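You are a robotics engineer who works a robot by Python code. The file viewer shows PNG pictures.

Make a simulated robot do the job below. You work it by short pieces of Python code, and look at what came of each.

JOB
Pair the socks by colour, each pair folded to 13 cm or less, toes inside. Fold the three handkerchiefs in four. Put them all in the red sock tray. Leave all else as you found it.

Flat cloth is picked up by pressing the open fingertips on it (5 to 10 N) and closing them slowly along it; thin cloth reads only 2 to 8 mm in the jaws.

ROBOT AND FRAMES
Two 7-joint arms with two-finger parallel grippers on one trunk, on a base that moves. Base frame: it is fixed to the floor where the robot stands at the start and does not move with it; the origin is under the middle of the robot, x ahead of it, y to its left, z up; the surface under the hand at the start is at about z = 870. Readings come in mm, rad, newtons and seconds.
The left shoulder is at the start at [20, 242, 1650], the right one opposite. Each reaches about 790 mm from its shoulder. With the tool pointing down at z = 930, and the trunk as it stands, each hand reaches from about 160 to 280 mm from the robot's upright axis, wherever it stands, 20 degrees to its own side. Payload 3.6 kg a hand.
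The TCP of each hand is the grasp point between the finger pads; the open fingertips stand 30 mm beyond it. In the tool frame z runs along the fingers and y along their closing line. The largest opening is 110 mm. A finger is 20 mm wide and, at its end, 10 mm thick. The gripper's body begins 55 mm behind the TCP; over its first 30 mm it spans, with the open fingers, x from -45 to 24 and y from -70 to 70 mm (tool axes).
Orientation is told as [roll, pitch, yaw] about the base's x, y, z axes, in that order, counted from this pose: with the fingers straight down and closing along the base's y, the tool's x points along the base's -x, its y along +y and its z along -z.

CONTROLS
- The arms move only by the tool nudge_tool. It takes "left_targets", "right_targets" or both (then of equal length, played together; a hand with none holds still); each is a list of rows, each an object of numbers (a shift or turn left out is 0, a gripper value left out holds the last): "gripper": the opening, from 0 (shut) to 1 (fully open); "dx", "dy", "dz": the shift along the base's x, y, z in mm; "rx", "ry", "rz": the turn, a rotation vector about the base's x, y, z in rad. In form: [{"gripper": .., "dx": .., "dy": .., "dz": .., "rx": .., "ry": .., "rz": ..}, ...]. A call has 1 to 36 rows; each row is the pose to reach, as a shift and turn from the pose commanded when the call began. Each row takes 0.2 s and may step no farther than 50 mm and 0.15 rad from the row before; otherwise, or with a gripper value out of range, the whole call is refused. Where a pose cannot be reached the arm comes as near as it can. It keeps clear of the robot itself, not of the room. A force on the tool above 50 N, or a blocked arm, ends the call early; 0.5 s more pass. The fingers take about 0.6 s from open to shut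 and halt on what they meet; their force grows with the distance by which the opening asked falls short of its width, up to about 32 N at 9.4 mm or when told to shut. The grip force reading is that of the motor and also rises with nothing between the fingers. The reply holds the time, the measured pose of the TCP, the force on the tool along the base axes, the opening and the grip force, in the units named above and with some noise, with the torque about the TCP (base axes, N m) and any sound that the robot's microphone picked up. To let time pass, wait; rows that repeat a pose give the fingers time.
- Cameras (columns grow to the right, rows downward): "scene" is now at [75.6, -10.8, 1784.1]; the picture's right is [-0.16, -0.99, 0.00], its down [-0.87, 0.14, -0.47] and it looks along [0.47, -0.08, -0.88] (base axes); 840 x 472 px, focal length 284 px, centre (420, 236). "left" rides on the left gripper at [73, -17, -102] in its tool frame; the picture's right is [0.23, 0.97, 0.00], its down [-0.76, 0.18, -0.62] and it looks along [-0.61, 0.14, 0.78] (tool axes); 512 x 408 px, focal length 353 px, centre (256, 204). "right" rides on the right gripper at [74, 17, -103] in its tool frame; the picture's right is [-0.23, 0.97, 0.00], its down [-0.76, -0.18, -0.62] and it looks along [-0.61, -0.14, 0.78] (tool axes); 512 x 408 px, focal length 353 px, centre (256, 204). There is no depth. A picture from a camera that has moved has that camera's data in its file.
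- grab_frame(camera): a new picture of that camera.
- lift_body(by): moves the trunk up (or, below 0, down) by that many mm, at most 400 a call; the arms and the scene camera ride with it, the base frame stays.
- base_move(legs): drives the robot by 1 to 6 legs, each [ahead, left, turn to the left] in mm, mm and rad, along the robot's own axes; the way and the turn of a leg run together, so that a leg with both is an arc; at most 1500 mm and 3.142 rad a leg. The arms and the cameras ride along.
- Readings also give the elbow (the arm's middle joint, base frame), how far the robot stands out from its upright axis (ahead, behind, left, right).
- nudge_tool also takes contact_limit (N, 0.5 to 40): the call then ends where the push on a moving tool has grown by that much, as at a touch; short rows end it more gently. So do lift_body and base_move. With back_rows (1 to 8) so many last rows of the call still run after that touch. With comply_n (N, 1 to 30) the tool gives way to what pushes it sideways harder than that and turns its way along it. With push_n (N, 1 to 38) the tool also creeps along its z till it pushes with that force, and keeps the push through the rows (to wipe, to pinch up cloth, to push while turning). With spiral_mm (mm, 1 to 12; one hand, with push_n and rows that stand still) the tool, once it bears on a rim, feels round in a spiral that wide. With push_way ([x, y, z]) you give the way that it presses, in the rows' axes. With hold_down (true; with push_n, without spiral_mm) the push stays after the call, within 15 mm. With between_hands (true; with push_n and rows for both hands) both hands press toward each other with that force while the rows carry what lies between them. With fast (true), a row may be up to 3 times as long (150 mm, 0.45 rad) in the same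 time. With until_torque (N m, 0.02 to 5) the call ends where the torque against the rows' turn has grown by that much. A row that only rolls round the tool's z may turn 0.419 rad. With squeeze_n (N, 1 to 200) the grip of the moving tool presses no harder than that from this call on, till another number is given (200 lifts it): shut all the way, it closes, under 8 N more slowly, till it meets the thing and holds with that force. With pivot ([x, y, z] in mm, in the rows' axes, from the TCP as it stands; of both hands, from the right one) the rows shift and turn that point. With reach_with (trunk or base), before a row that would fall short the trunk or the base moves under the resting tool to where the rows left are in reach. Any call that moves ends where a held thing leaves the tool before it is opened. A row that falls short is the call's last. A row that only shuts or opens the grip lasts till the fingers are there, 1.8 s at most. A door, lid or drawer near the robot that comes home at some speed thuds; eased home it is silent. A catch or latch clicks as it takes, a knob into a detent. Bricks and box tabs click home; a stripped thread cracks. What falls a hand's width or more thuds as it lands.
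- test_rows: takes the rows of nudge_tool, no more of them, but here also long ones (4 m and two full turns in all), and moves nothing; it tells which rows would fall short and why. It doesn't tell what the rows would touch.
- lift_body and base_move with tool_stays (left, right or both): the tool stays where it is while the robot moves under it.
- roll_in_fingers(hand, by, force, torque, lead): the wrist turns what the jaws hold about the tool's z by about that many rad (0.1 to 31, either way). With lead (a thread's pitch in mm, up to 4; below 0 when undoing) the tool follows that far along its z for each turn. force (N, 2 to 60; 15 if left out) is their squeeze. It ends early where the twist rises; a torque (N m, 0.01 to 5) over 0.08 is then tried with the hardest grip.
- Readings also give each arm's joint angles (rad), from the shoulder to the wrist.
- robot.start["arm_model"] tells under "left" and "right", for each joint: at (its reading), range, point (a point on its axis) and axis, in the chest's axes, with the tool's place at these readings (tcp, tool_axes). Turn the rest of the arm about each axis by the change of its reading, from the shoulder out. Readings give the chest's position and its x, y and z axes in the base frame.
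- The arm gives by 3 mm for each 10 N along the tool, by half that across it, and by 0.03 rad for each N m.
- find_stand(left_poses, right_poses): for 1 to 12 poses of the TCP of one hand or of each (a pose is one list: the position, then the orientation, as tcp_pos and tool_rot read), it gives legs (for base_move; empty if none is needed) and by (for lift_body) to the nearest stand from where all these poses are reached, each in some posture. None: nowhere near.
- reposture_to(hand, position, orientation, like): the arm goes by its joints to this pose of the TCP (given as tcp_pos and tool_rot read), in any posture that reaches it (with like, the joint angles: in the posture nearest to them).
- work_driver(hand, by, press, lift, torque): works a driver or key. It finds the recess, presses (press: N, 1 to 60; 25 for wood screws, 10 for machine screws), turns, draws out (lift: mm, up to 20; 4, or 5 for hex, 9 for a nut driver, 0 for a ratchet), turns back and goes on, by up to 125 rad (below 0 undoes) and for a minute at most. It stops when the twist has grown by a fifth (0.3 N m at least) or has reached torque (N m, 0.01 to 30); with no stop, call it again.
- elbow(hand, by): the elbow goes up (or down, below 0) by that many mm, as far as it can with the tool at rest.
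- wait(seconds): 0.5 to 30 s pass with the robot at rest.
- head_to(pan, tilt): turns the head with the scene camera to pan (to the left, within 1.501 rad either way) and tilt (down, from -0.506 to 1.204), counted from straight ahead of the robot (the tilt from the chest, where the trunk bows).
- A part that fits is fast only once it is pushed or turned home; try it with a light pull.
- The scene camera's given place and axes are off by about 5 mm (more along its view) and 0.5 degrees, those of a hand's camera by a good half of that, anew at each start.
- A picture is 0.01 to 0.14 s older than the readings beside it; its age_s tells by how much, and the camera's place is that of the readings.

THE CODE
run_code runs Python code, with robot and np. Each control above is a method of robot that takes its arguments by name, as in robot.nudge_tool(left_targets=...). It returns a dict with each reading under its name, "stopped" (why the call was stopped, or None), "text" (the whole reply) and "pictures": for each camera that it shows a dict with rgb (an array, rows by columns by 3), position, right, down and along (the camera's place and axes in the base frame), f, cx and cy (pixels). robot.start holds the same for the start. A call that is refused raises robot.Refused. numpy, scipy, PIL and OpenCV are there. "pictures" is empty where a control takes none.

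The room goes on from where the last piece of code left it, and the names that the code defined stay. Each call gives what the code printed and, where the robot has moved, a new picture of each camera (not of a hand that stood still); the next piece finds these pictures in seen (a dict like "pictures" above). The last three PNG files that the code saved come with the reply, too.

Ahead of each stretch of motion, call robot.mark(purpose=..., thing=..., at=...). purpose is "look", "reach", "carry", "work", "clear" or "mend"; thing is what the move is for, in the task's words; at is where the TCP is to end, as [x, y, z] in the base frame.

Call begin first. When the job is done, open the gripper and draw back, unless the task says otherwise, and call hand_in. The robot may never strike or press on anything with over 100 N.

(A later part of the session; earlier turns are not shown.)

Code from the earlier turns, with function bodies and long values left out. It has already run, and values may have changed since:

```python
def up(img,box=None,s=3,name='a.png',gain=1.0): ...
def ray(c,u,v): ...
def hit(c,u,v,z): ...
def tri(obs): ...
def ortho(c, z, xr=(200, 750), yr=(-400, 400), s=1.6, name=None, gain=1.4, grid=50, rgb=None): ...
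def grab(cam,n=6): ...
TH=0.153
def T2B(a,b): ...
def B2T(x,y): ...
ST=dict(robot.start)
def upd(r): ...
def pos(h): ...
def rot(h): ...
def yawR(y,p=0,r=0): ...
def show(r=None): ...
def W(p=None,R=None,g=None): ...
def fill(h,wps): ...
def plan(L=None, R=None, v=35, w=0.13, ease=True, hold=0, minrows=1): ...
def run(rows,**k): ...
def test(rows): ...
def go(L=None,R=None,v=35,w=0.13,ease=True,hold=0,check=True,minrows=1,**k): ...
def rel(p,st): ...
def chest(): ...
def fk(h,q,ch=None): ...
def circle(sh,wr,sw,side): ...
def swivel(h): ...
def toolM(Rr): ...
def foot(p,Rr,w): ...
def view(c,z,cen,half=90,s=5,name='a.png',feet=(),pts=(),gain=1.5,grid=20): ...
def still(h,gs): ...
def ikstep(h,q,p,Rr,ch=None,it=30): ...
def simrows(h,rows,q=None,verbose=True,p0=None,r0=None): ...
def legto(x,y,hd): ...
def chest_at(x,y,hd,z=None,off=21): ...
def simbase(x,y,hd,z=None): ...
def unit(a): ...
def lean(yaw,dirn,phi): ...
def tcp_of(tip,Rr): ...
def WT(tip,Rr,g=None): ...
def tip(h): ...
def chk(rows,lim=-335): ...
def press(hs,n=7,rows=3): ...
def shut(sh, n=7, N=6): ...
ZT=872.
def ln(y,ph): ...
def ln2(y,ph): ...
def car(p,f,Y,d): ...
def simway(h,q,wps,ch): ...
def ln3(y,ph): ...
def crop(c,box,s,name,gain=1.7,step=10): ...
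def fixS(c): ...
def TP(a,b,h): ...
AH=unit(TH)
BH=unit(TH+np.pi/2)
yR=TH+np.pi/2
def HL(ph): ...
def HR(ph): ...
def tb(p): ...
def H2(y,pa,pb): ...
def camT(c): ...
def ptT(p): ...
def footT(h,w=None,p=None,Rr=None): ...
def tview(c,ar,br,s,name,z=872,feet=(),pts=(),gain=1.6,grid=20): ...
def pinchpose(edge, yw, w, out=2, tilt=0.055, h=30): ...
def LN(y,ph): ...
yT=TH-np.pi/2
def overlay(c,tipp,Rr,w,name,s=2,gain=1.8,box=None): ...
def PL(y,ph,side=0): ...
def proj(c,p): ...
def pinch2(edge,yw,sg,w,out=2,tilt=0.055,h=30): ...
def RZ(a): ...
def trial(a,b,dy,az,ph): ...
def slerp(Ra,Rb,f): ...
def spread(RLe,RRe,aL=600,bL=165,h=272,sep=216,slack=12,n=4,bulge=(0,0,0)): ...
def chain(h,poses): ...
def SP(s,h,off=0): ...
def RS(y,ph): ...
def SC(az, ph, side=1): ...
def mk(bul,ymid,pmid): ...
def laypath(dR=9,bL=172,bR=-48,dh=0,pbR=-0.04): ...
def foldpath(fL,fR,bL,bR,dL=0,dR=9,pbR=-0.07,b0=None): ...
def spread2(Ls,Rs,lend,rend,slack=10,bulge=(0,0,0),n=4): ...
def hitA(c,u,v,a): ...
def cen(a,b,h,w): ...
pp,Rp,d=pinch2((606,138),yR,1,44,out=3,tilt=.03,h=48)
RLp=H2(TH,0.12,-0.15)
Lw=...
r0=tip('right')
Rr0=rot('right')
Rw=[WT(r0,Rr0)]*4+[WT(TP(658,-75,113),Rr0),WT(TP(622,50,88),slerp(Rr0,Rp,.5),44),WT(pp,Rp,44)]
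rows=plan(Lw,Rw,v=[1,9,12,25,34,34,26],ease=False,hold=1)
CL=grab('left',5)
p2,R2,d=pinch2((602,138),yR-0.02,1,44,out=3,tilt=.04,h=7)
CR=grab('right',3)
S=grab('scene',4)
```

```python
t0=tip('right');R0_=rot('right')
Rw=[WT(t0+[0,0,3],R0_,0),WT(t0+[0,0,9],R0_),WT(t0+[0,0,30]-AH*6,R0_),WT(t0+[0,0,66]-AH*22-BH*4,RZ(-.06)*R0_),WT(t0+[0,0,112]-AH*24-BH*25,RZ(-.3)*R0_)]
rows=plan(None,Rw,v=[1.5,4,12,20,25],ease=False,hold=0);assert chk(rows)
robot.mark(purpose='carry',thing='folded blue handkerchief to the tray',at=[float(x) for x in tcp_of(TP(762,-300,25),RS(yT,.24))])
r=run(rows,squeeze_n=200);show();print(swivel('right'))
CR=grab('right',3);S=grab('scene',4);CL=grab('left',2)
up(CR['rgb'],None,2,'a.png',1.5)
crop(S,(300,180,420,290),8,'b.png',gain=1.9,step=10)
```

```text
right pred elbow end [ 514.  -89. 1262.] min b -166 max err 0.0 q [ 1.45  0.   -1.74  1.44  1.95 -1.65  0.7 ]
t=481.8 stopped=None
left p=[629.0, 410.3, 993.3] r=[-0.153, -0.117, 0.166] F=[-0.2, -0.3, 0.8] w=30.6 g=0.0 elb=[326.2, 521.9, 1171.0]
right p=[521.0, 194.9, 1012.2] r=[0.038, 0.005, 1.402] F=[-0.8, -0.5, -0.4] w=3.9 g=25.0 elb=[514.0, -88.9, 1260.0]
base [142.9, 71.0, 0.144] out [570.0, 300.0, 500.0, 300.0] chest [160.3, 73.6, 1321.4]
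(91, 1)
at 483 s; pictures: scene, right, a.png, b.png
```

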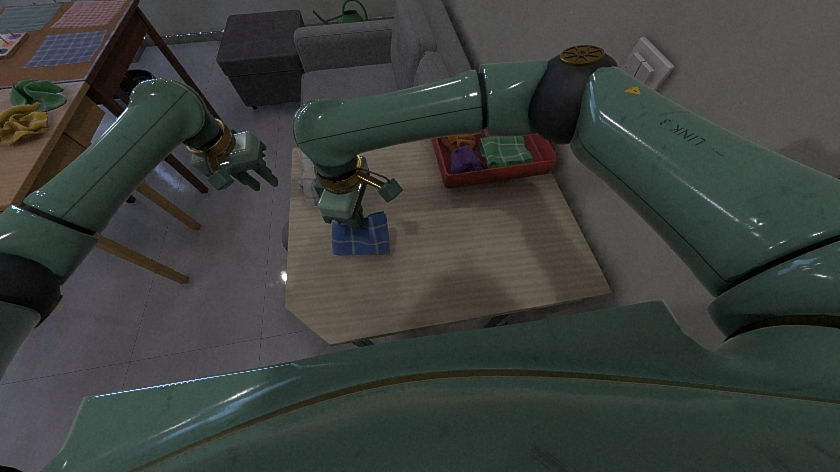

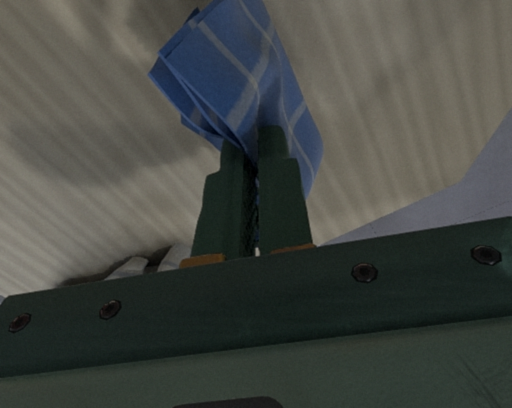

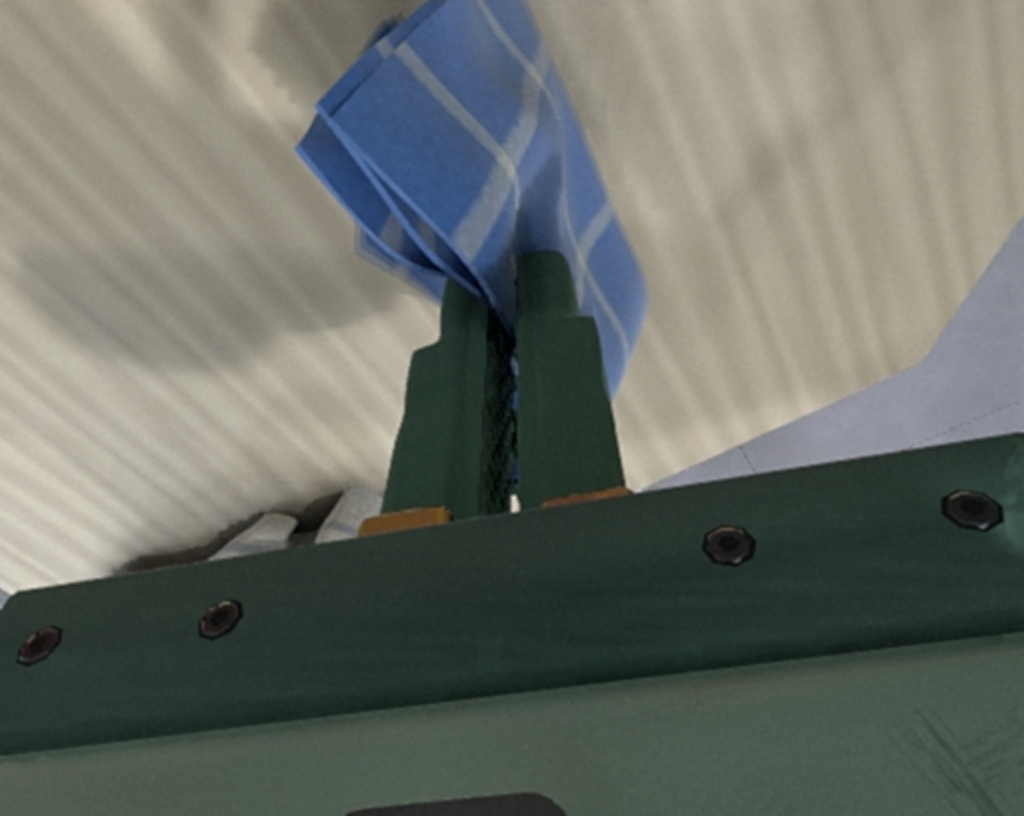

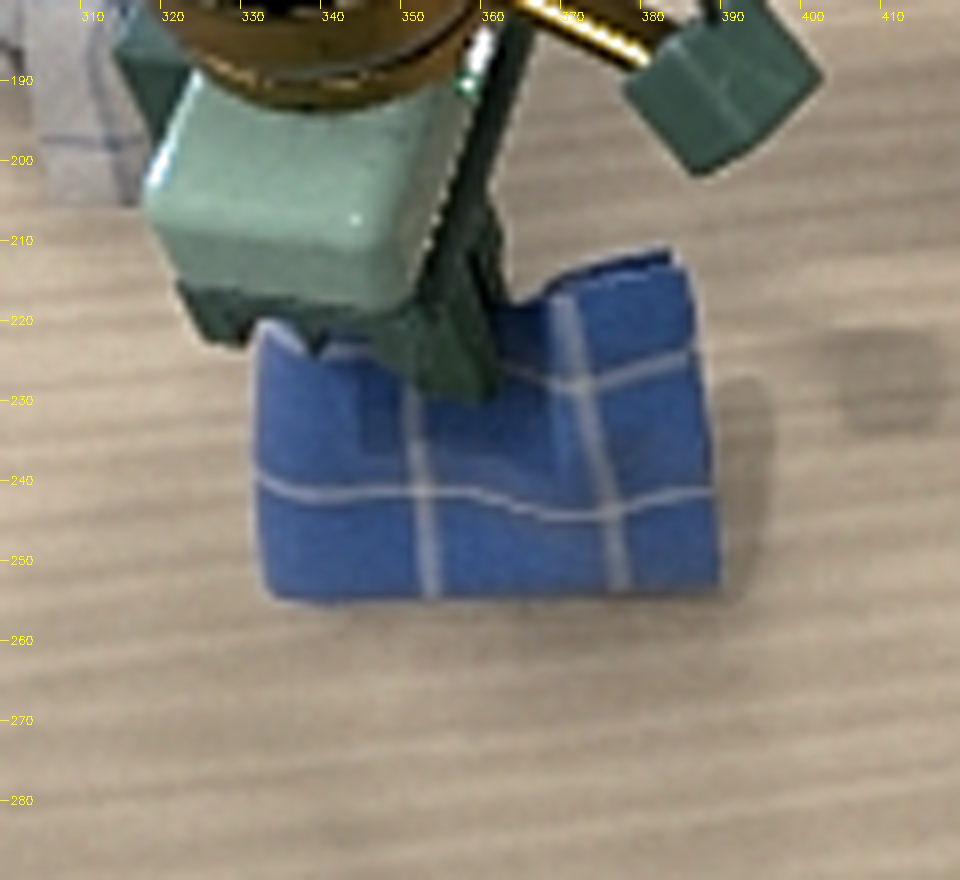

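```python
r=upd(robot.elbow(hand='right',by=-135));print(swivel('right'),ST['right_joint angles'],ST['right_elbow'],ST['right_gripper_width'])
bT=-298
Rw=[WT(TP(575,50,122),RS(0.75,.1)),WT(TP(610,0,140),RS(0.1,.22)),WT(TP(675,-40,165),RS(-.4,.28)),WT(TP(765,-150,176),RS(-1,.42)),WT(TP(822,-258,168),RS(yT,.58)),WT(TP(835,bT,140),RS(yT,.62))]
lay=[(818,116,.6),(796,96,.54),(775,72,.44),(763,46,.32),(761,27,.24)]
Rl_=[WT(TP(a,bT,h),RS(yT,l)) for a,h,l in lay]
chain('right',Rw+Rl_)
rows=plan(None,Rw,v=35,w=0.14);print(len(rows['right_targets']),(Rw[-1][1]*rot('right').inv()).magnitude(),chk(rows))
```

```text
(40, 1) [0.904, -0.093, -1.068, 1.442, 1.728, -2.466, 0.909] [445.9, -72.9, 1127.9] 3.9
right [577.  48. 152.] [ 0.93  0.11 -1.    1.54  1.81 -2.39  1.42] 0.0 elb [ 439. -204.  261.]
right [610.  -7. 169.] [ 0.91  0.27 -0.87  1.63  1.76 -2.23  1.83] 0.0 elb [ 431. -257.  261.]
right [671. -47. 194.] [ 0.96  0.31 -0.78  1.54  1.64 -2.13  2.1 ] 0.0 elb [ 438. -271.  277.]
right [ 754. -155.  203.] [ 0.96  0.4  -0.62  1.38  1.34 -1.88  2.25] 0.0 elb [ 433. -300.  285.]
right [ 806. -258.  193.] [ 0.95  0.46 -0.54  1.21  1.03 -1.56  2.32] 0.0 elb [ 426. -320.  289.]
right [ 818. -298.  164.] [ 0.93  0.49 -0.53  1.08  0.99 -1.35  2.14] 0.0 elb [ 421. -328.  288.]
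right [ 801. -298.  141.] [ 0.87  0.51 -0.53  1.13  0.99 -1.34  2.16] 0.0 elb [ 407. -334.  275.]
right [ 781. -298.  122.] [ 0.82  0.53 -0.54  1.18  1.02 -1.4   2.2 ] 0.0 elb [ 397. -339.  266.]
right [ 762. -298.   99.] [ 0.8   0.53 -0.54  1.16  1.07 -1.48  2.21] 0.0 elb [ 395. -338.  263.]
right [ 754. -298.   74.] [ 0.84  0.48 -0.56  1.03  1.11 -1.54  2.19] 0.0 elb [ 406. -325.  266.]
right [ 754. -298.   56.] [ 0.9   0.42 -0.58  0.85  1.12 -1.54  2.13] 0.0 elb [ 421. -309.  274.]
right pred elbow end [ 466. -260. 1160.] min b -328 max err 0.0 q [ 0.93  0.49 -0.53  1.08  0.99 -1.35  2.14]
24 2.8348698824499543 True
at 487 s; pictures: scene
```

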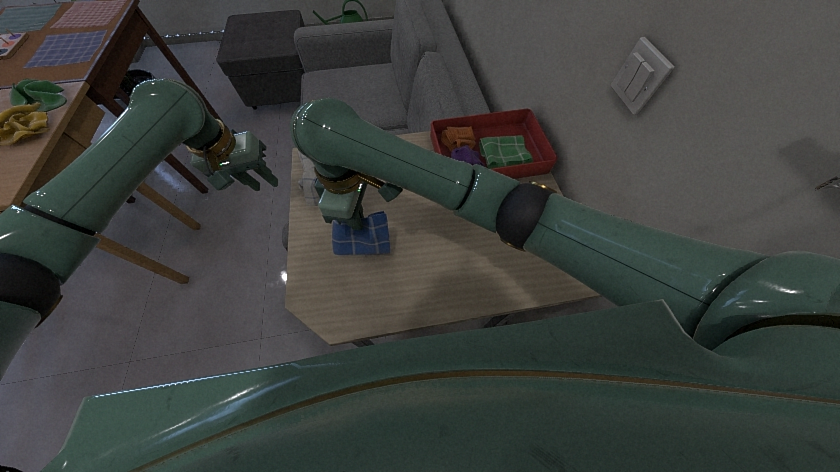

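```python
r=upd(robot.elbow(hand='right',by=-20));print(swivel('right'),ST['right_joint angles'])
rows=plan(None,Rw,v=35,w=0.14,hold=1);assert chk(rows)
r=run(rows);show()
S=grab('scene',4);CR=grab('right',3)
crop(S,(420,70,580,210),6,'a.png',gain=1.9,step=10)
up(CR['rgb'],None,2,'b.png',1.6)
chain('right',Rl_)
```

```text
(29, 0) [0.799, -0.162, -0.925, 1.445, 1.702, -2.663, 0.955]
right pred elbow end [ 464. -241. 1146.] min b -309 max err 0.0 q [ 0.89  0.41 -0.35  1.08  0.9  -1.42  2.07]
t=493.4 stopped=None
left p=[629.1, 410.2, 993.3] r=[-0.153, -0.117, 0.166] F=[-0.4, -0.2, 0.8] w=30.6 g=0.1 elb=[326.2, 521.9, 1171.0]
right p=[853.6, -170.4, 1036.1] r=[0.616, -0.005, -1.417] F=[-0.8, -0.3, -0.6] w=3.9 g=25.0 elb=[465.8, -257.1, 1157.9]
base [142.9, 71.0, 0.144] out [700.0, 300.0, 500.0, 450.0] chest [160.2, 73.6, 1322.0]
right [ 801. -298.  141.] [ 0.86  0.5  -0.51  1.13  0.97 -1.35  2.15] 0.0 elb [ 407. -331.  273.]
right [ 781. -298.  122.] [ 0.81  0.52 -0.51  1.17  1.   -1.41  2.18] 0.0 elb [ 397. -336.  264.]
right [ 762. -298.   99.] [ 0.79  0.51 -0.52  1.15  1.05 -1.49  2.2 ] 0.0 elb [ 394. -335.  260.]
right [ 754. -298.   74.] [ 0.83  0.47 -0.53  1.02  1.09 -1.55  2.18] 0.0 elb [ 405. -322.  264.]
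right [ 754. -298.   56.] [ 0.89  0.41 -0.55  0.85  1.1  -1.55  2.12] 0.0 elb [ 421. -306.  273.]
at 494 s; pictures: scene, right, a.png, b.png
```

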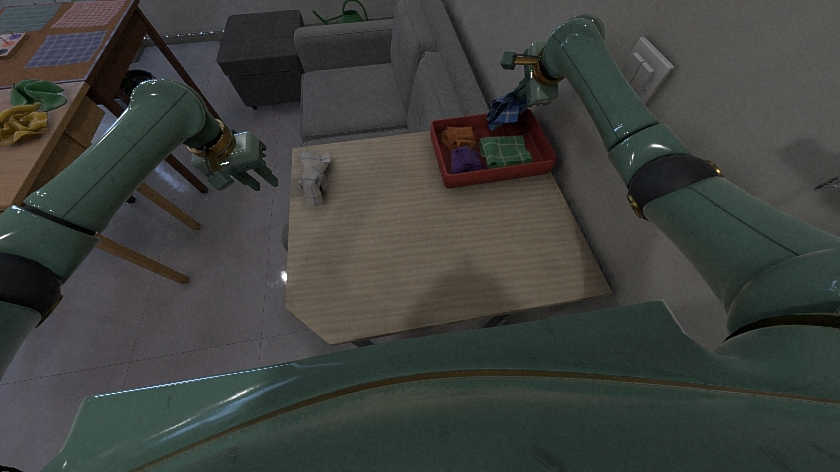

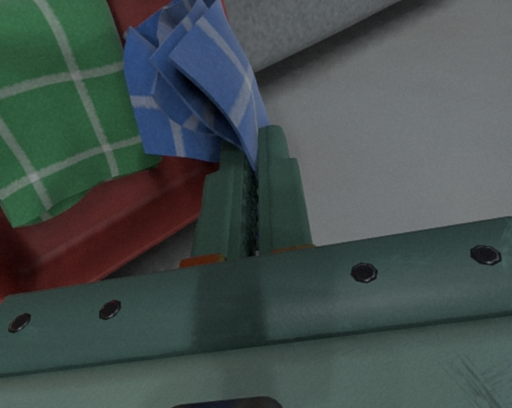

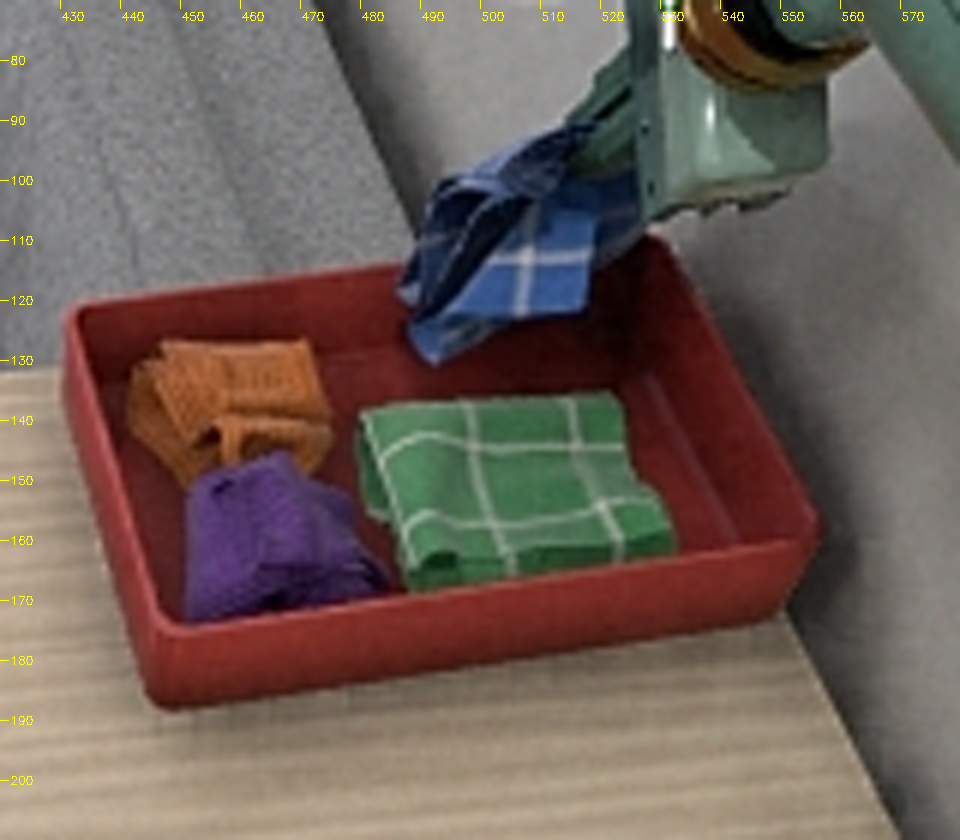

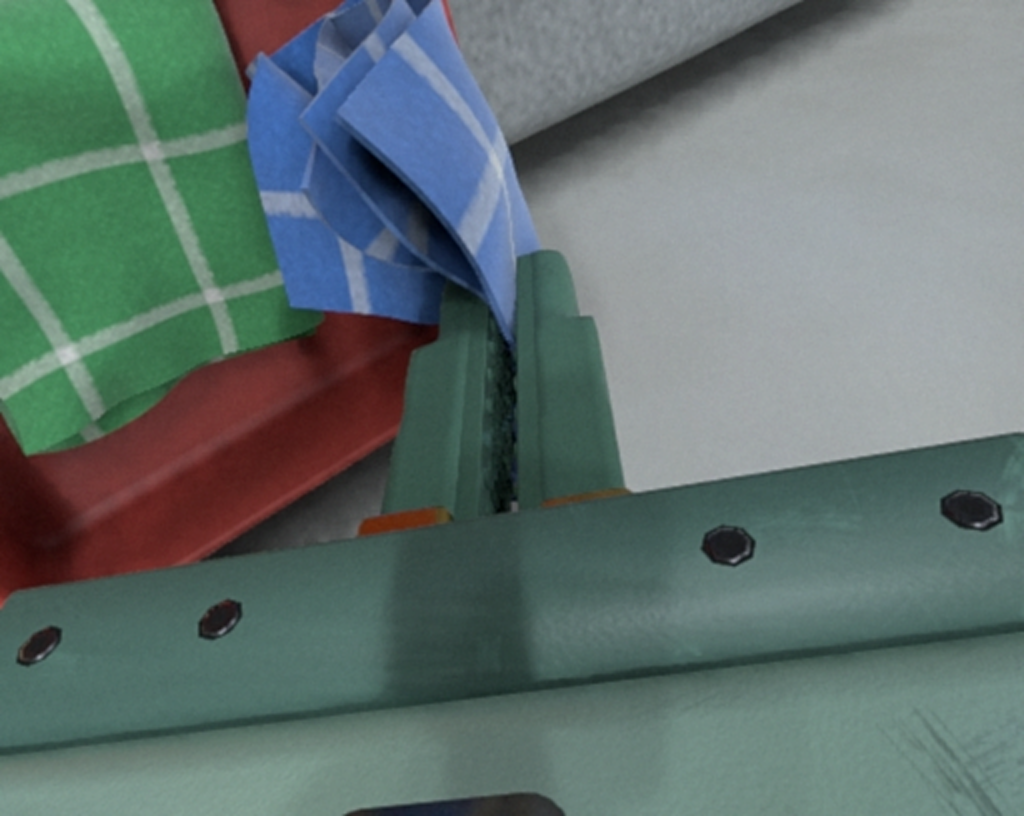

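```python
Rw1=[WT(TP(785,-215,180),RS(-1.15,.5)),WT(TP(715,-90,195),PL(-0.45,0.75,0.15)),WT(TP(670,-20,195),PL(0.1,1.2,0.1))]
print([ (toolM(w[1])[:,1]).round(2) for w in Rw1],toolM(rot('right'))[:,1].round(2))
bT=-290
Rw2=[WT(TP(675,-10,195),PL(0.5,0.95,-0.3)),WT(TP(715,-70,195),H2(1.1,0.55,0.15)),WT(TP(790,-200,180),H2(1.6,0.58,0)),WT(TP(835,bT,140),H2(yR,0.62,0))]
print([ (toolM(w[1])[:,1]).round(2) for w in Rw2])
Rl_=[WT(TP(a,bT,h),H2(yR,l,0)) for a,h,l in lay]
chain('right',Rw1+Rw2+Rl_)
```

```text
[array([0.8 , 0.36, 0.48]), array([0.43, 0.89, 0.15]), array([-0.1 ,  0.99,  0.1 ])] [0.81 0.13 0.58]
[array([-0.46,  0.84, -0.3 ]), array([-0.78,  0.53, -0.33]), array([-0.84, -0.  , -0.54]), array([-0.8 , -0.12, -0.58])]
right [ 771. -219.  206.] [ 0.92  0.47 -0.53  1.36  1.25 -1.76  2.21] 0.0 elb [ 420. -324.  284.]
right [696. -81. 217.] [ 0.93  0.28 -0.98  1.72  0.96 -2.3   2.35] 0.0 elb [ 433. -259.  265.]
right [642. -20. 206.] [ 0.97  0.45 -1.47  2.01  0.35 -1.88  2.19] 0.0 elb [ 422. -303.  272.]
right [650. -13. 212.] [ 1.24  0.51 -1.59  2.02  0.7  -1.67  1.64] 0.0 elb [ 452. -321.  340.]
right [699. -74. 220.] [ 1.51  0.6  -1.63  1.76  1.34 -1.35  0.77] 0.0 elb [ 458. -348.  415.]
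right [ 774. -200.  205.] [ 1.51  0.7  -1.67  1.44  1.36 -1.17 -0.2 ] 0.0 elb [ 443. -372.  417.]
right [ 818. -290.  164.] [ 1.41  0.69 -1.64  1.09  1.42 -0.89 -0.76] 0.0 elb [ 439. -372.  393.]
right [ 801. -290.  141.] [ 1.38  0.72 -1.66  1.14  1.37 -0.87 -0.71] 0.0 elb [ 432. -379.  385.]
right [ 781. -290.  122.] [ 1.36  0.74 -1.67  1.19  1.39 -0.9  -0.69] 0.0 elb [ 427. -384.  381.]
right [ 762. -290.   99.] [ 1.34  0.73 -1.69  1.16  1.49 -0.96 -0.72] 0.0 elb [ 427. -382.  375.]
right [ 754. -290.   74.] [ 1.31  0.67 -1.68  1.03  1.63 -1.04 -0.82] 0.0 elb [ 437. -364.  365.]
right [ 754. -290.   56.] [ 1.28  0.58 -1.66  0.87  1.74 -1.11 -0.92] 0.0 elb [ 447. -341.  353.]
at 494 s; pictures: none, as the robot has not moved
```

```python
Rw1=[WT(TP(785,-215,180),RS(-1.15,.5)),WT(TP(715,-90,195),PL(-0.45,0.75,0.15)),WT(TP(680,-10,190),PL(0.1,1.2,0.05))]
rows=plan(None,Rw1,v=32,w=0.13,hold=2);print(len(rows['right_targets']));assert chk(rows)
robot.mark(purpose='mend',thing='folded blue handkerchief: let its loose layer fall back',at=[float(x) for x in Rw1[-1][0]])
r=run(rows);show()
for i in range(6): robot.grab_frame(camera='right')
S=grab('scene',4);CR=grab('right',3)
crop(S,(360,90,480,220),7,'a.png',gain=1.9,step=10)
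up(CR['rgb'],None,2,'b.png',1.6)
```

```text
19
right pred elbow end [ 468. -220. 1145.] min b -327 max err 0.0 q [ 0.99  0.4  -1.49  1.94  0.36 -1.88  2.17]
t=497.5 stopped=None
left p=[629.1, 410.3, 993.3] r=[-0.153, -0.117, 0.166] F=[-0.3, -0.4, 0.6] w=30.6 g=0.1 elb=[326.2, 521.9, 1171.0]
right p=[645.5, 91.1, 1072.7] r=[0.138, -1.192, -0.032] F=[-1.4, -0.4, -1.3] w=3.9 g=24.2 elb=[470.0, -219.0, 1146.2]
base [142.9, 71.0, 0.144] out [570.0, 300.0, 500.0, 390.0] chest [160.7, 73.6, 1321.3]
at 498 s; pictures: scene, right, a.png, b.png
```

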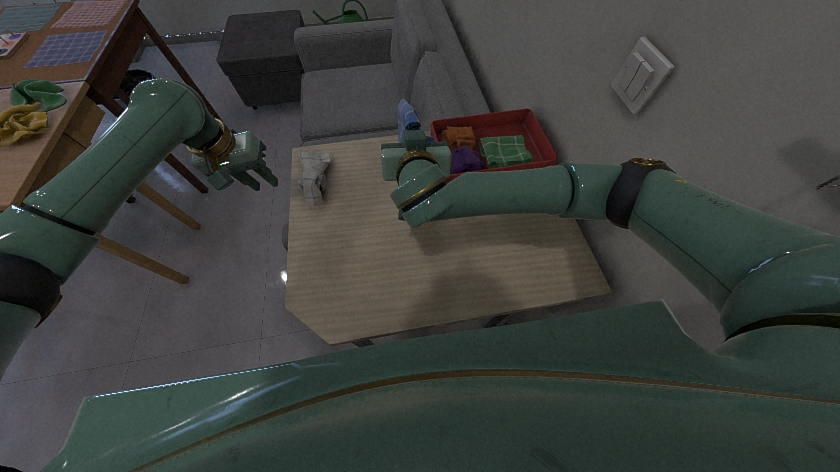

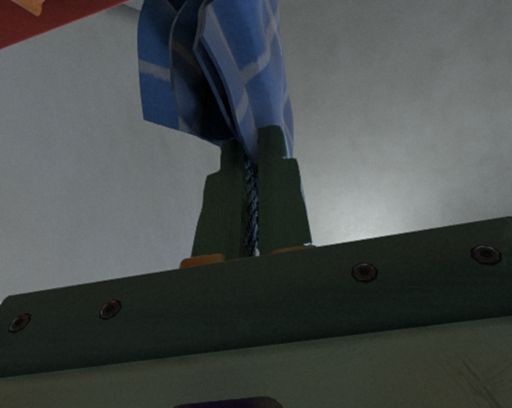

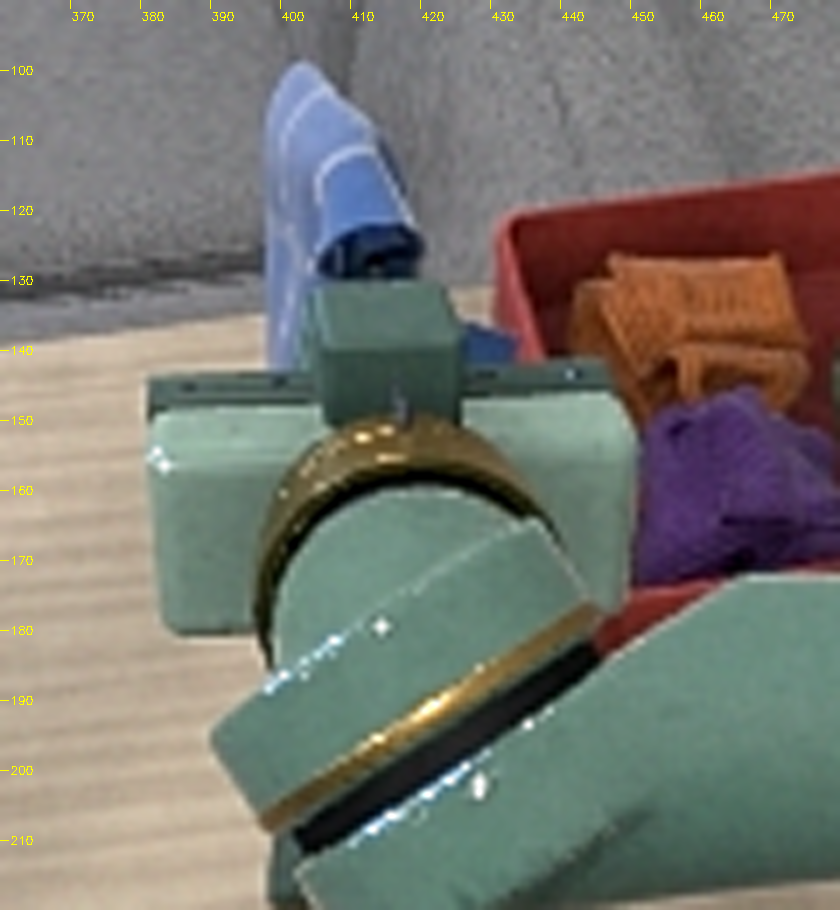

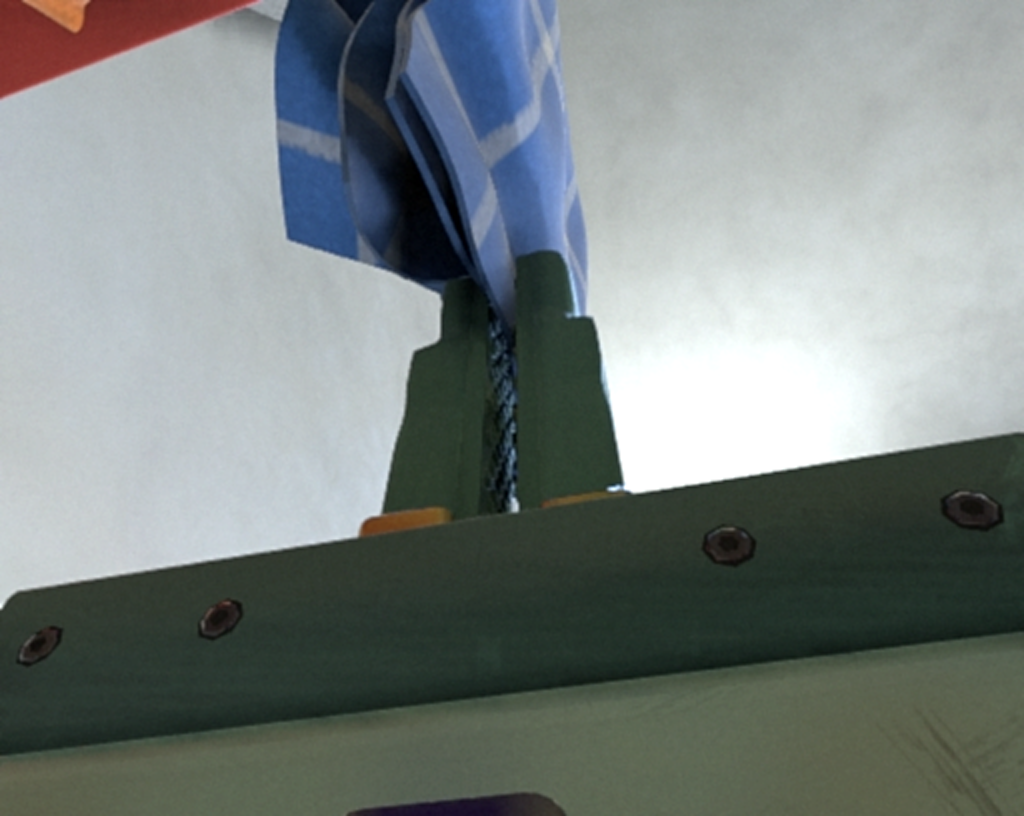

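```python
t0=tip('right');M=toolM(rot('right'));Sf=fixS(S)
for n,px in [('L1 corner',(143.5,119)),('L1 stripe a',(139,66)),('L1 stripe b',(181,130)),('L4 corner',(194,48)),('L2 edge',(171,45))]:
    o,d=ray(CR,*px)
    print(n,[((o+d*s-t0)@M).round().tolist() for s in (110,130,150,170,190)],[proj(Sf,o+d*s).round().tolist() for s in (130,150,170,190)])
crop(CR,(120,0,320,180),5,'a.png',gain=2.2,step=10)
crop(S,(390,92,445,150),16,'b.png',gain=2.1,step=5)
```

```text
L1 corner [[38.0, -25.0, -37.0], [31.0, -32.0, -19.0], [25.0, -40.0, -2.0], [18.0, -47.0, 15.0], [12.0, -55.0, 33.0]] [[426.0, 154.0], [428.0, 147.0], [431.0, 141.0], [433.0, 134.0]]
L1 stripe a [[51.0, -22.0, -32.0], [47.0, -29.0, -13.0], [43.0, -36.0, 5.0], [38.0, -43.0, 23.0], [34.0, -50.0, 41.0]] [[423.0, 160.0], [426.0, 154.0], [428.0, 149.0], [430.0, 143.0]]
L1 stripe b [[32.0, -16.0, -36.0], [24.0, -22.0, -18.0], [16.0, -28.0, -1.0], [9.0, -34.0, 17.0], [1.0, -40.0, 34.0]] [[420.0, 150.0], [422.0, 143.0], [424.0, 136.0], [426.0, 129.0]]
L4 corner [[51.0, -6.0, -27.0], [47.0, -10.0, -8.0], [42.0, -15.0, 11.0], [38.0, -19.0, 30.0], [34.0, -23.0, 49.0]] [[414.0, 159.0], [415.0, 153.0], [416.0, 148.0], [417.0, 142.0]]
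L2 edge [[53.0, -12.0, -28.0], [49.0, -17.0, -9.0], [46.0, -22.0, 10.0], [42.0, -28.0, 29.0], [38.0, -33.0, 48.0]] [[417.0, 161.0], [419.0, 155.0], [420.0, 149.0], [422.0, 144.0]]
at 498 s; pictures: a.png, b.png
```

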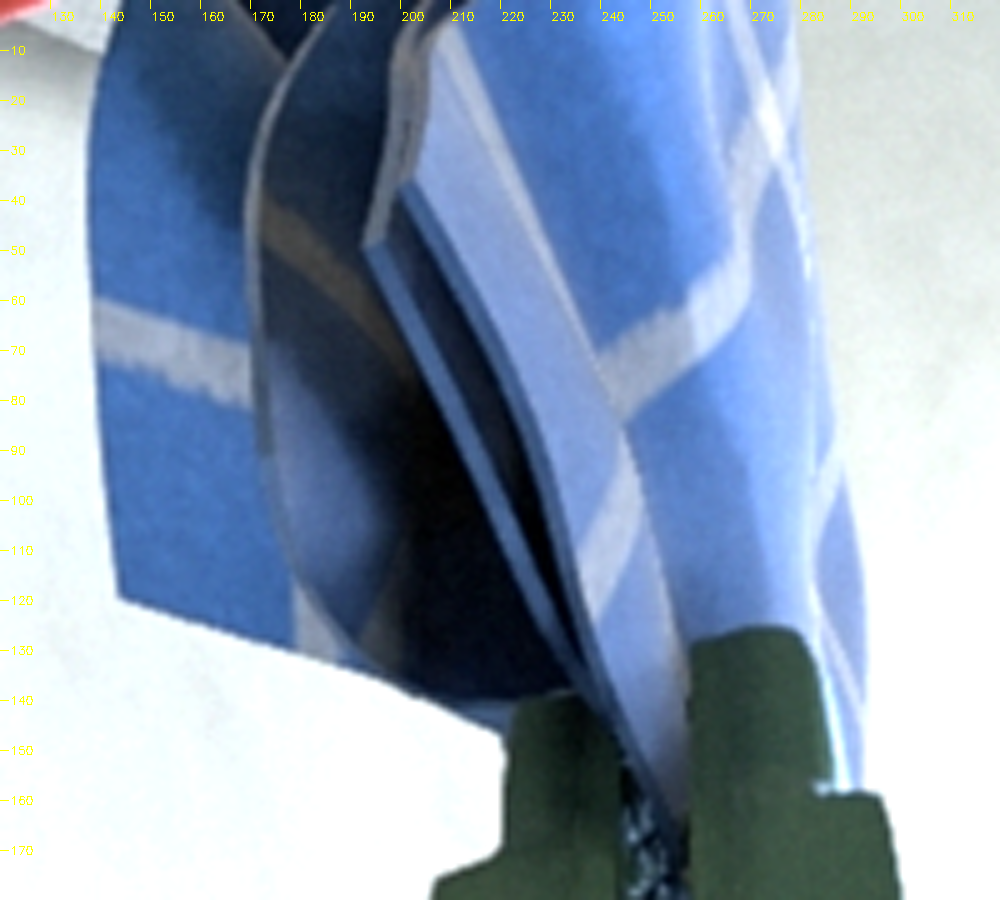

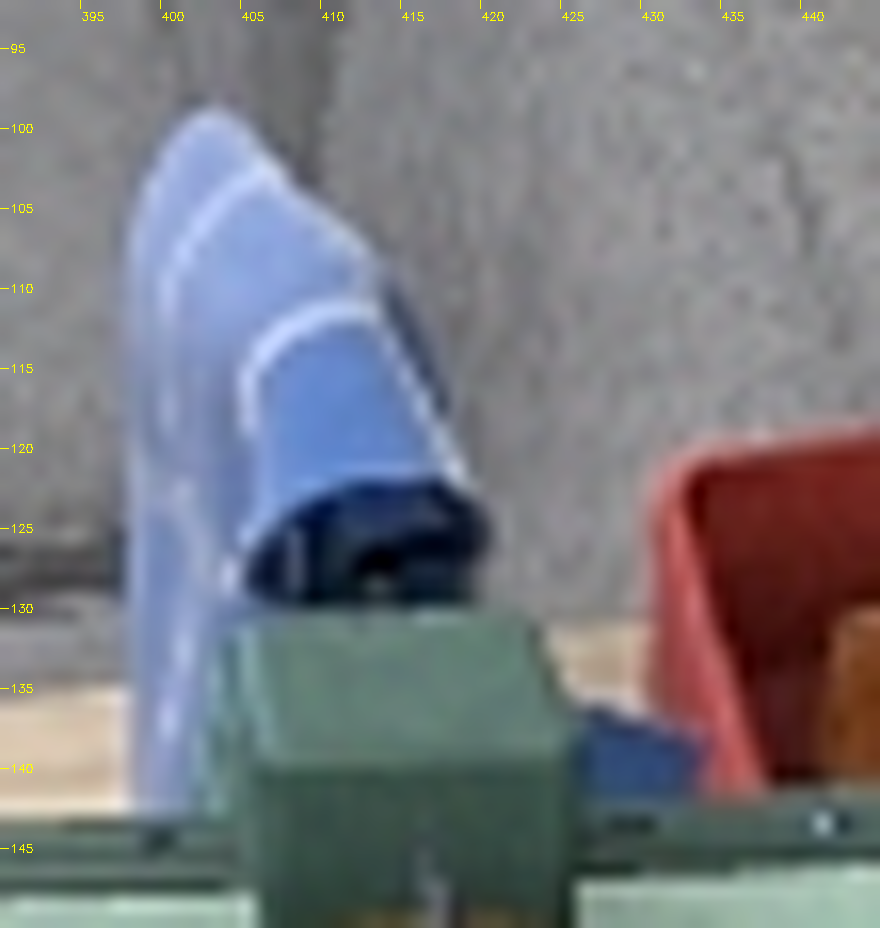

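```python
RR=PL(0.45,1.45);Mr=toolM(RR);tR=TP(605,55,160)
sp=tR-Mr[:,0]*57+Mr[:,2]*28-Mr[:,1]*4;print(tb(sp))
RLs=yawR(0.45)
Rw=[WT(TP(650,15,180),slerp(rot('right'),RR,.45)),WT(TP(612,50,162),slerp(rot('right'),RR,.95)),WT(tR,RR)]
Lw=[WT(TP(672,250,190),slerp(rot('left'),RLs,.4),38),WT(TP(645,140,268),slerp(rot('left'),RLs,.9),46),WT(sp+[0,0,42],RLs,46)]
chain('right',Rw);chain('left',Lw)
rows=plan(Lw,Rw,v=[34,34,24],hold=1);print(len(rows['right_targets']),chk(rows))
```

```text
[639.  61. 213.]
right [621.  12. 188.] [ 1.    0.42 -1.65  1.99  0.15 -1.78  2.21] 0.0 elb [ 426. -296.  272.]
right [583.  42. 166.] [ 0.99  0.4  -1.83  1.97 -0.13 -1.7   2.27] 0.0 elb [ 423. -290.  265.]
right [577.  46. 164.] [ 0.98  0.39 -1.85  1.97 -0.15 -1.71  2.27] 0.0 elb [ 422. -287.  262.]
left [670. 253. 220.] [ 1.19  0.63 -1.04  1.57  1.93 -2.1   1.64] 0.0 elb [439. 453. 349.]
left [645. 140. 298.] [ 1.51  0.39 -1.27  1.52  2.25 -2.26  2.18] 0.0 elb [490. 380. 422.]
left [639.  61. 285.] [ 1.51  0.16 -1.32  1.36  2.2  -2.22  2.26] 0.0 elb [502. 310. 421.]
right pred elbow end [ 461. -219. 1134.] min b -296 max err 0.0 q [ 0.98  0.39 -1.85  1.97 -0.15 -1.71  2.27]
13 True
at 498 s; pictures: scene
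```

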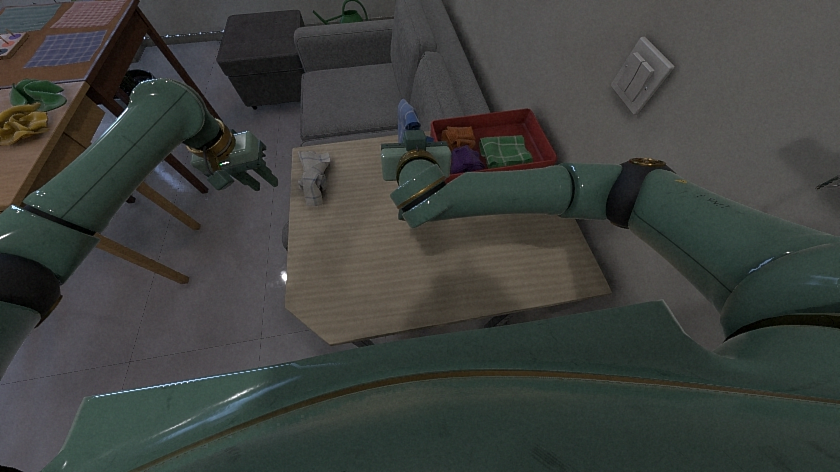

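```python
robot.mark(purpose='mend',thing='folded blue handkerchief: hold its spine with the left hand',at=[float(x) for x in tcp_of(sp-[0,0,22],RLs)])
r=run(rows);show()
for i in range(4): robot.grab_frame(camera='right')
S=grab('scene',4);CR=grab('right',3);CL=grab('left',3)
crop(S,(310,70,430,220),6,'a.png',gain=1.9,step=10)
up(CR['rgb'],None,2,'b.png',1.6);up(CL['rgb'],None,2,'c.png',1.6)
```

```text
t=500.6 stopped=None
left p=[622.3, 157.7, 1158.0] r=[0.0, -0.002, 0.457] F=[-0.3, 0.1, 0.6] w=45.8 g=0.0 elb=[448.9, 384.0, 1293.9]
right p=[562.8, 133.3, 1036.5] r=[0.049, -1.449, 0.401] F=[-1.1, -0.1, -1.3] w=3.9 g=24.3 elb=[459.1, -221.0, 1132.2]
base [142.9, 71.0, 0.144] out [540.0, 300.0, 330.0, 400.0] chest [160.8, 73.4, 1321.1]
at 501 s; pictures: scene, right, left, a.png, b.png, c.png
```

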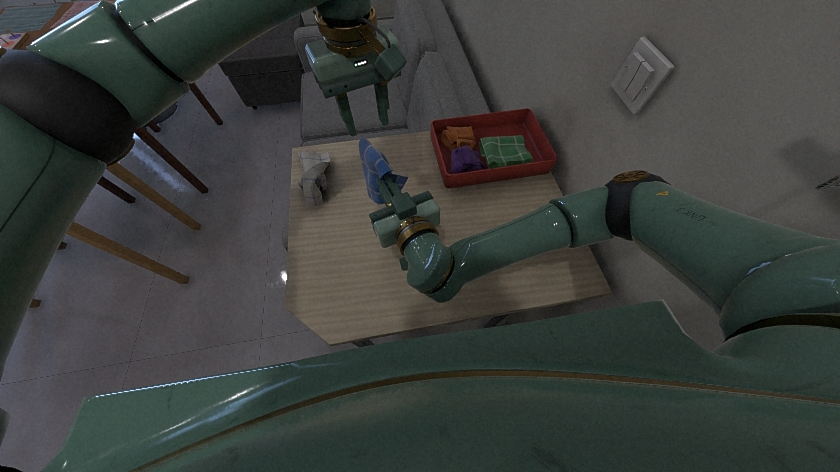

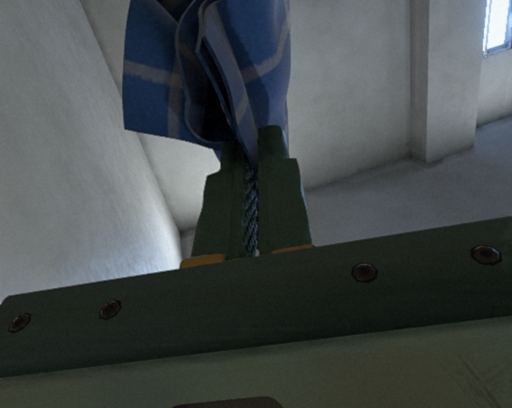

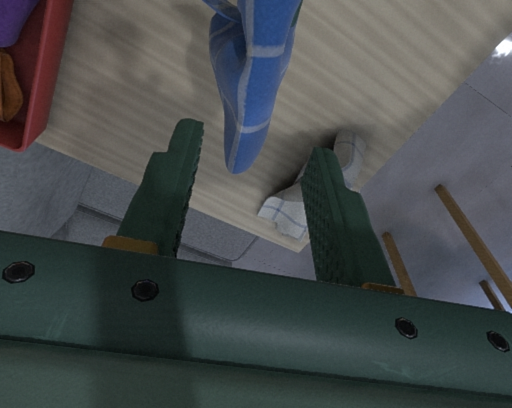

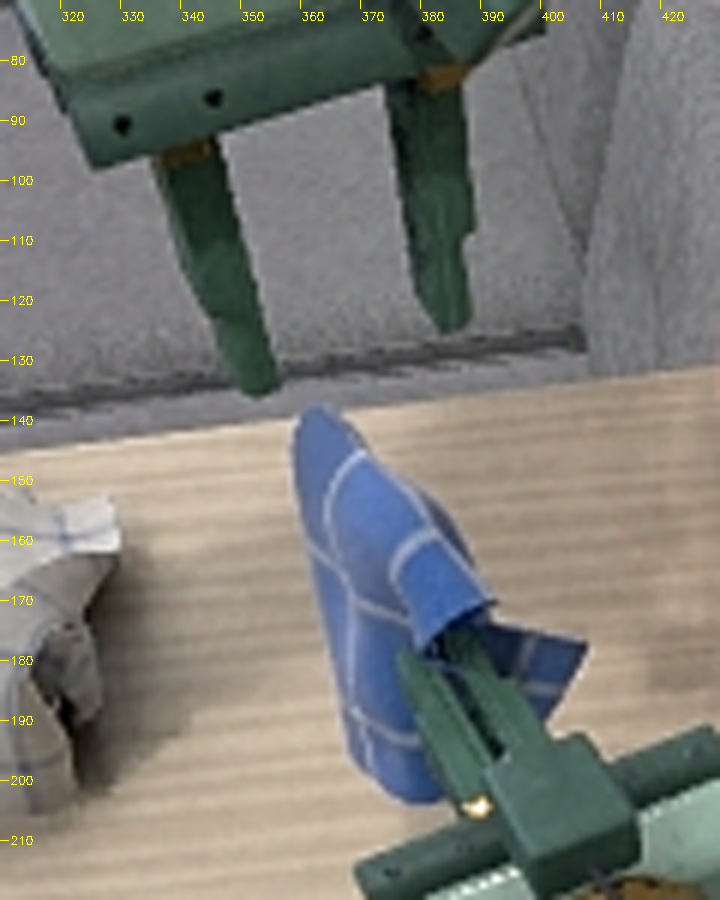

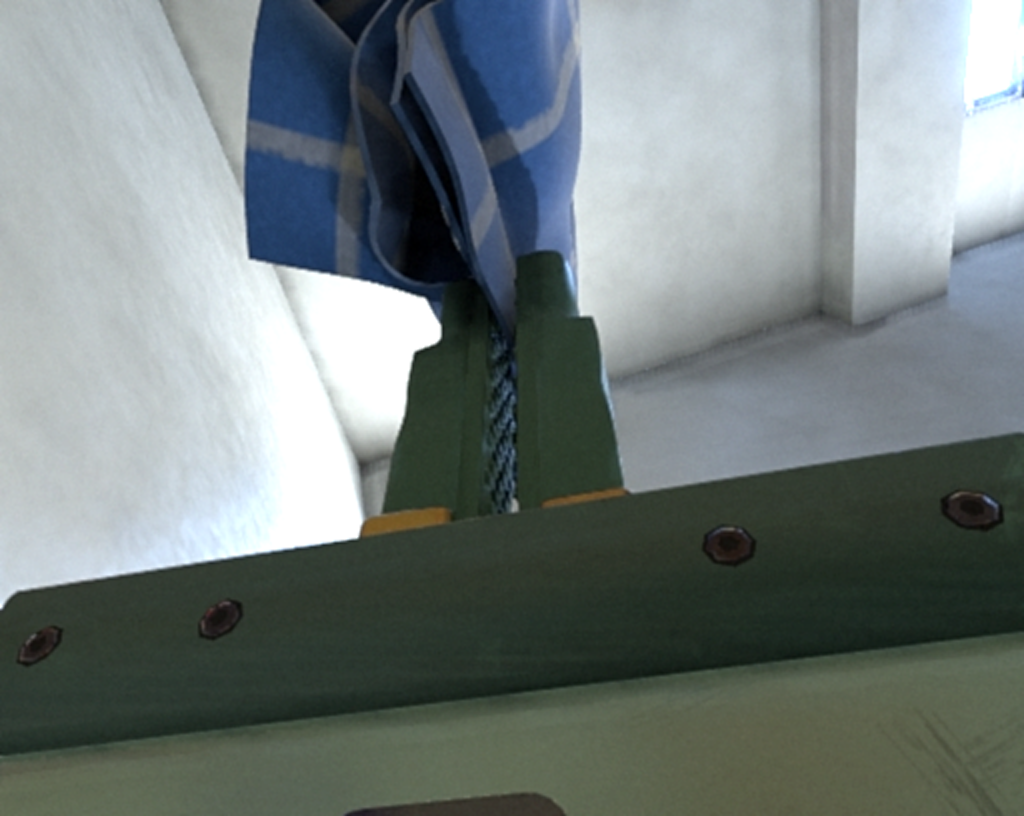

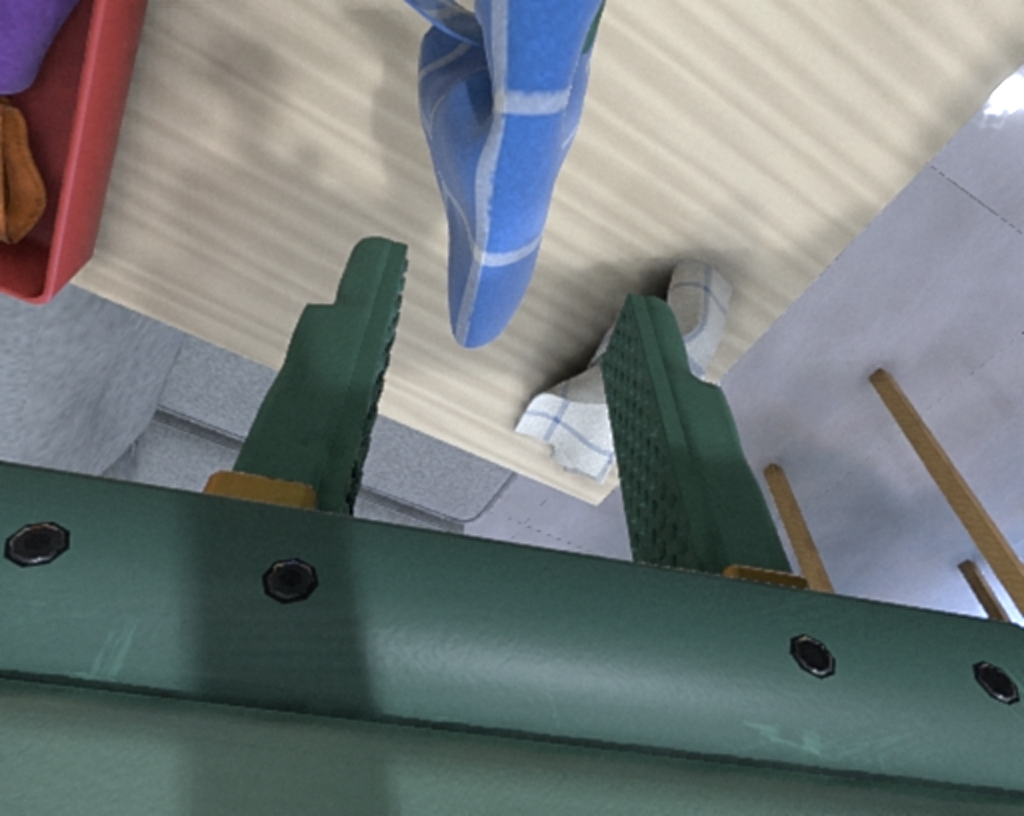

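```python
Sf=fixS(S);t0=tip('left');M=toolM(rot('left'));pts=[]
for s,l in [((370,145.5),(243,130)),((381.5,158),(250,51)),((363,138),(232,172))]:
    p,e=tri([(Sf,*s),(CL,*l)]);pts.append(p);print(tb(p),e,((p-t0)@M).round(1))
print(tb(tip('right')))
```

```text
[662.  67. 192.] [np.float64(0.6), np.float64(0.6)] [-23.5  -1.6  63.6]
[619.  47. 201.] [np.float64(0.3), np.float64(0.3)] [23.8 -6.9 55.2]
[702.  80. 176.] [np.float64(0.6), np.float64(0.6)] [-65.8  -1.3  80. ]
[605.  55. 161.]
at 501 s; pictures: none, as the robot has not moved
```

```python
tg=TP(652,63,170)
r=go(L=[WT(tg+[0,0,30],RLs,50),WT(tg,RLs,48),WT(tg,RLs,40),WT(tg,RLs,0)],v=[22,14,1,1],ease=False,hold=2,squeeze_n=200);show()
assert ST['left_gripper_width']>2.5
t0=tip('right');Mr=toolM(rot('right'))
r=go(R=[WT(t0,RR,16),WT(t0-Mr[:,2]*25,RR,22),WT(t0-Mr[:,2]*62-[0,0,18],RR,46)],v=[1,14,18],ease=False,hold=2);show()
for i in range(4): robot.grab_frame(camera='right')
S=grab('scene',4);CR=grab('right',3);CL=grab('left',3)
crop(S,(320,110,440,240),7,'a.png',gain=1.9,step=10)
up(CR['rgb'],None,2,'b.png',1.6);up(CL['rgb'],None,2,'c.png',1.6)
```

```text
t=508.0 stopped=None
left p=[635.2, 162.2, 1071.8] r=[-0.002, 0.002, 0.447] F=[-0.1, 0.1, 0.4] w=7.1 g=11.4 elb=[439.8, 374.1, 1234.8]
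right p=[562.9, 133.3, 1036.7] r=[0.051, -1.449, 0.401] F=[-1.3, 0.2, -1.2] w=3.9 g=25.0 elb=[459.1, -221.0, 1132.2]
base [142.9, 71.0, 0.144] out [560.0, 300.0, 330.0, 400.0] chest [160.7, 73.5, 1321.3]
t=509.6 stopped=None
left p=[635.3, 162.3, 1071.7] r=[-0.002, 0.002, 0.447] F=[0.1, -0.6, 0.6] w=7.1 g=11.8 elb=[439.0, 374.0, 1234.9]
right p=[507.3, 106.4, 1025.5] r=[-0.037, -1.447, 0.489] F=[-1.2, 0.0, -1.0] w=45.8 g=0.0 elb=[436.1, -240.0, 1112.1]
base [142.9, 71.0, 0.144] out [560.0, 300.0, 330.0, 420.0] chest [160.5, 73.5, 1321.9]
at 510 s; pictures: scene, right, left, a.png, b.png, c.png
```

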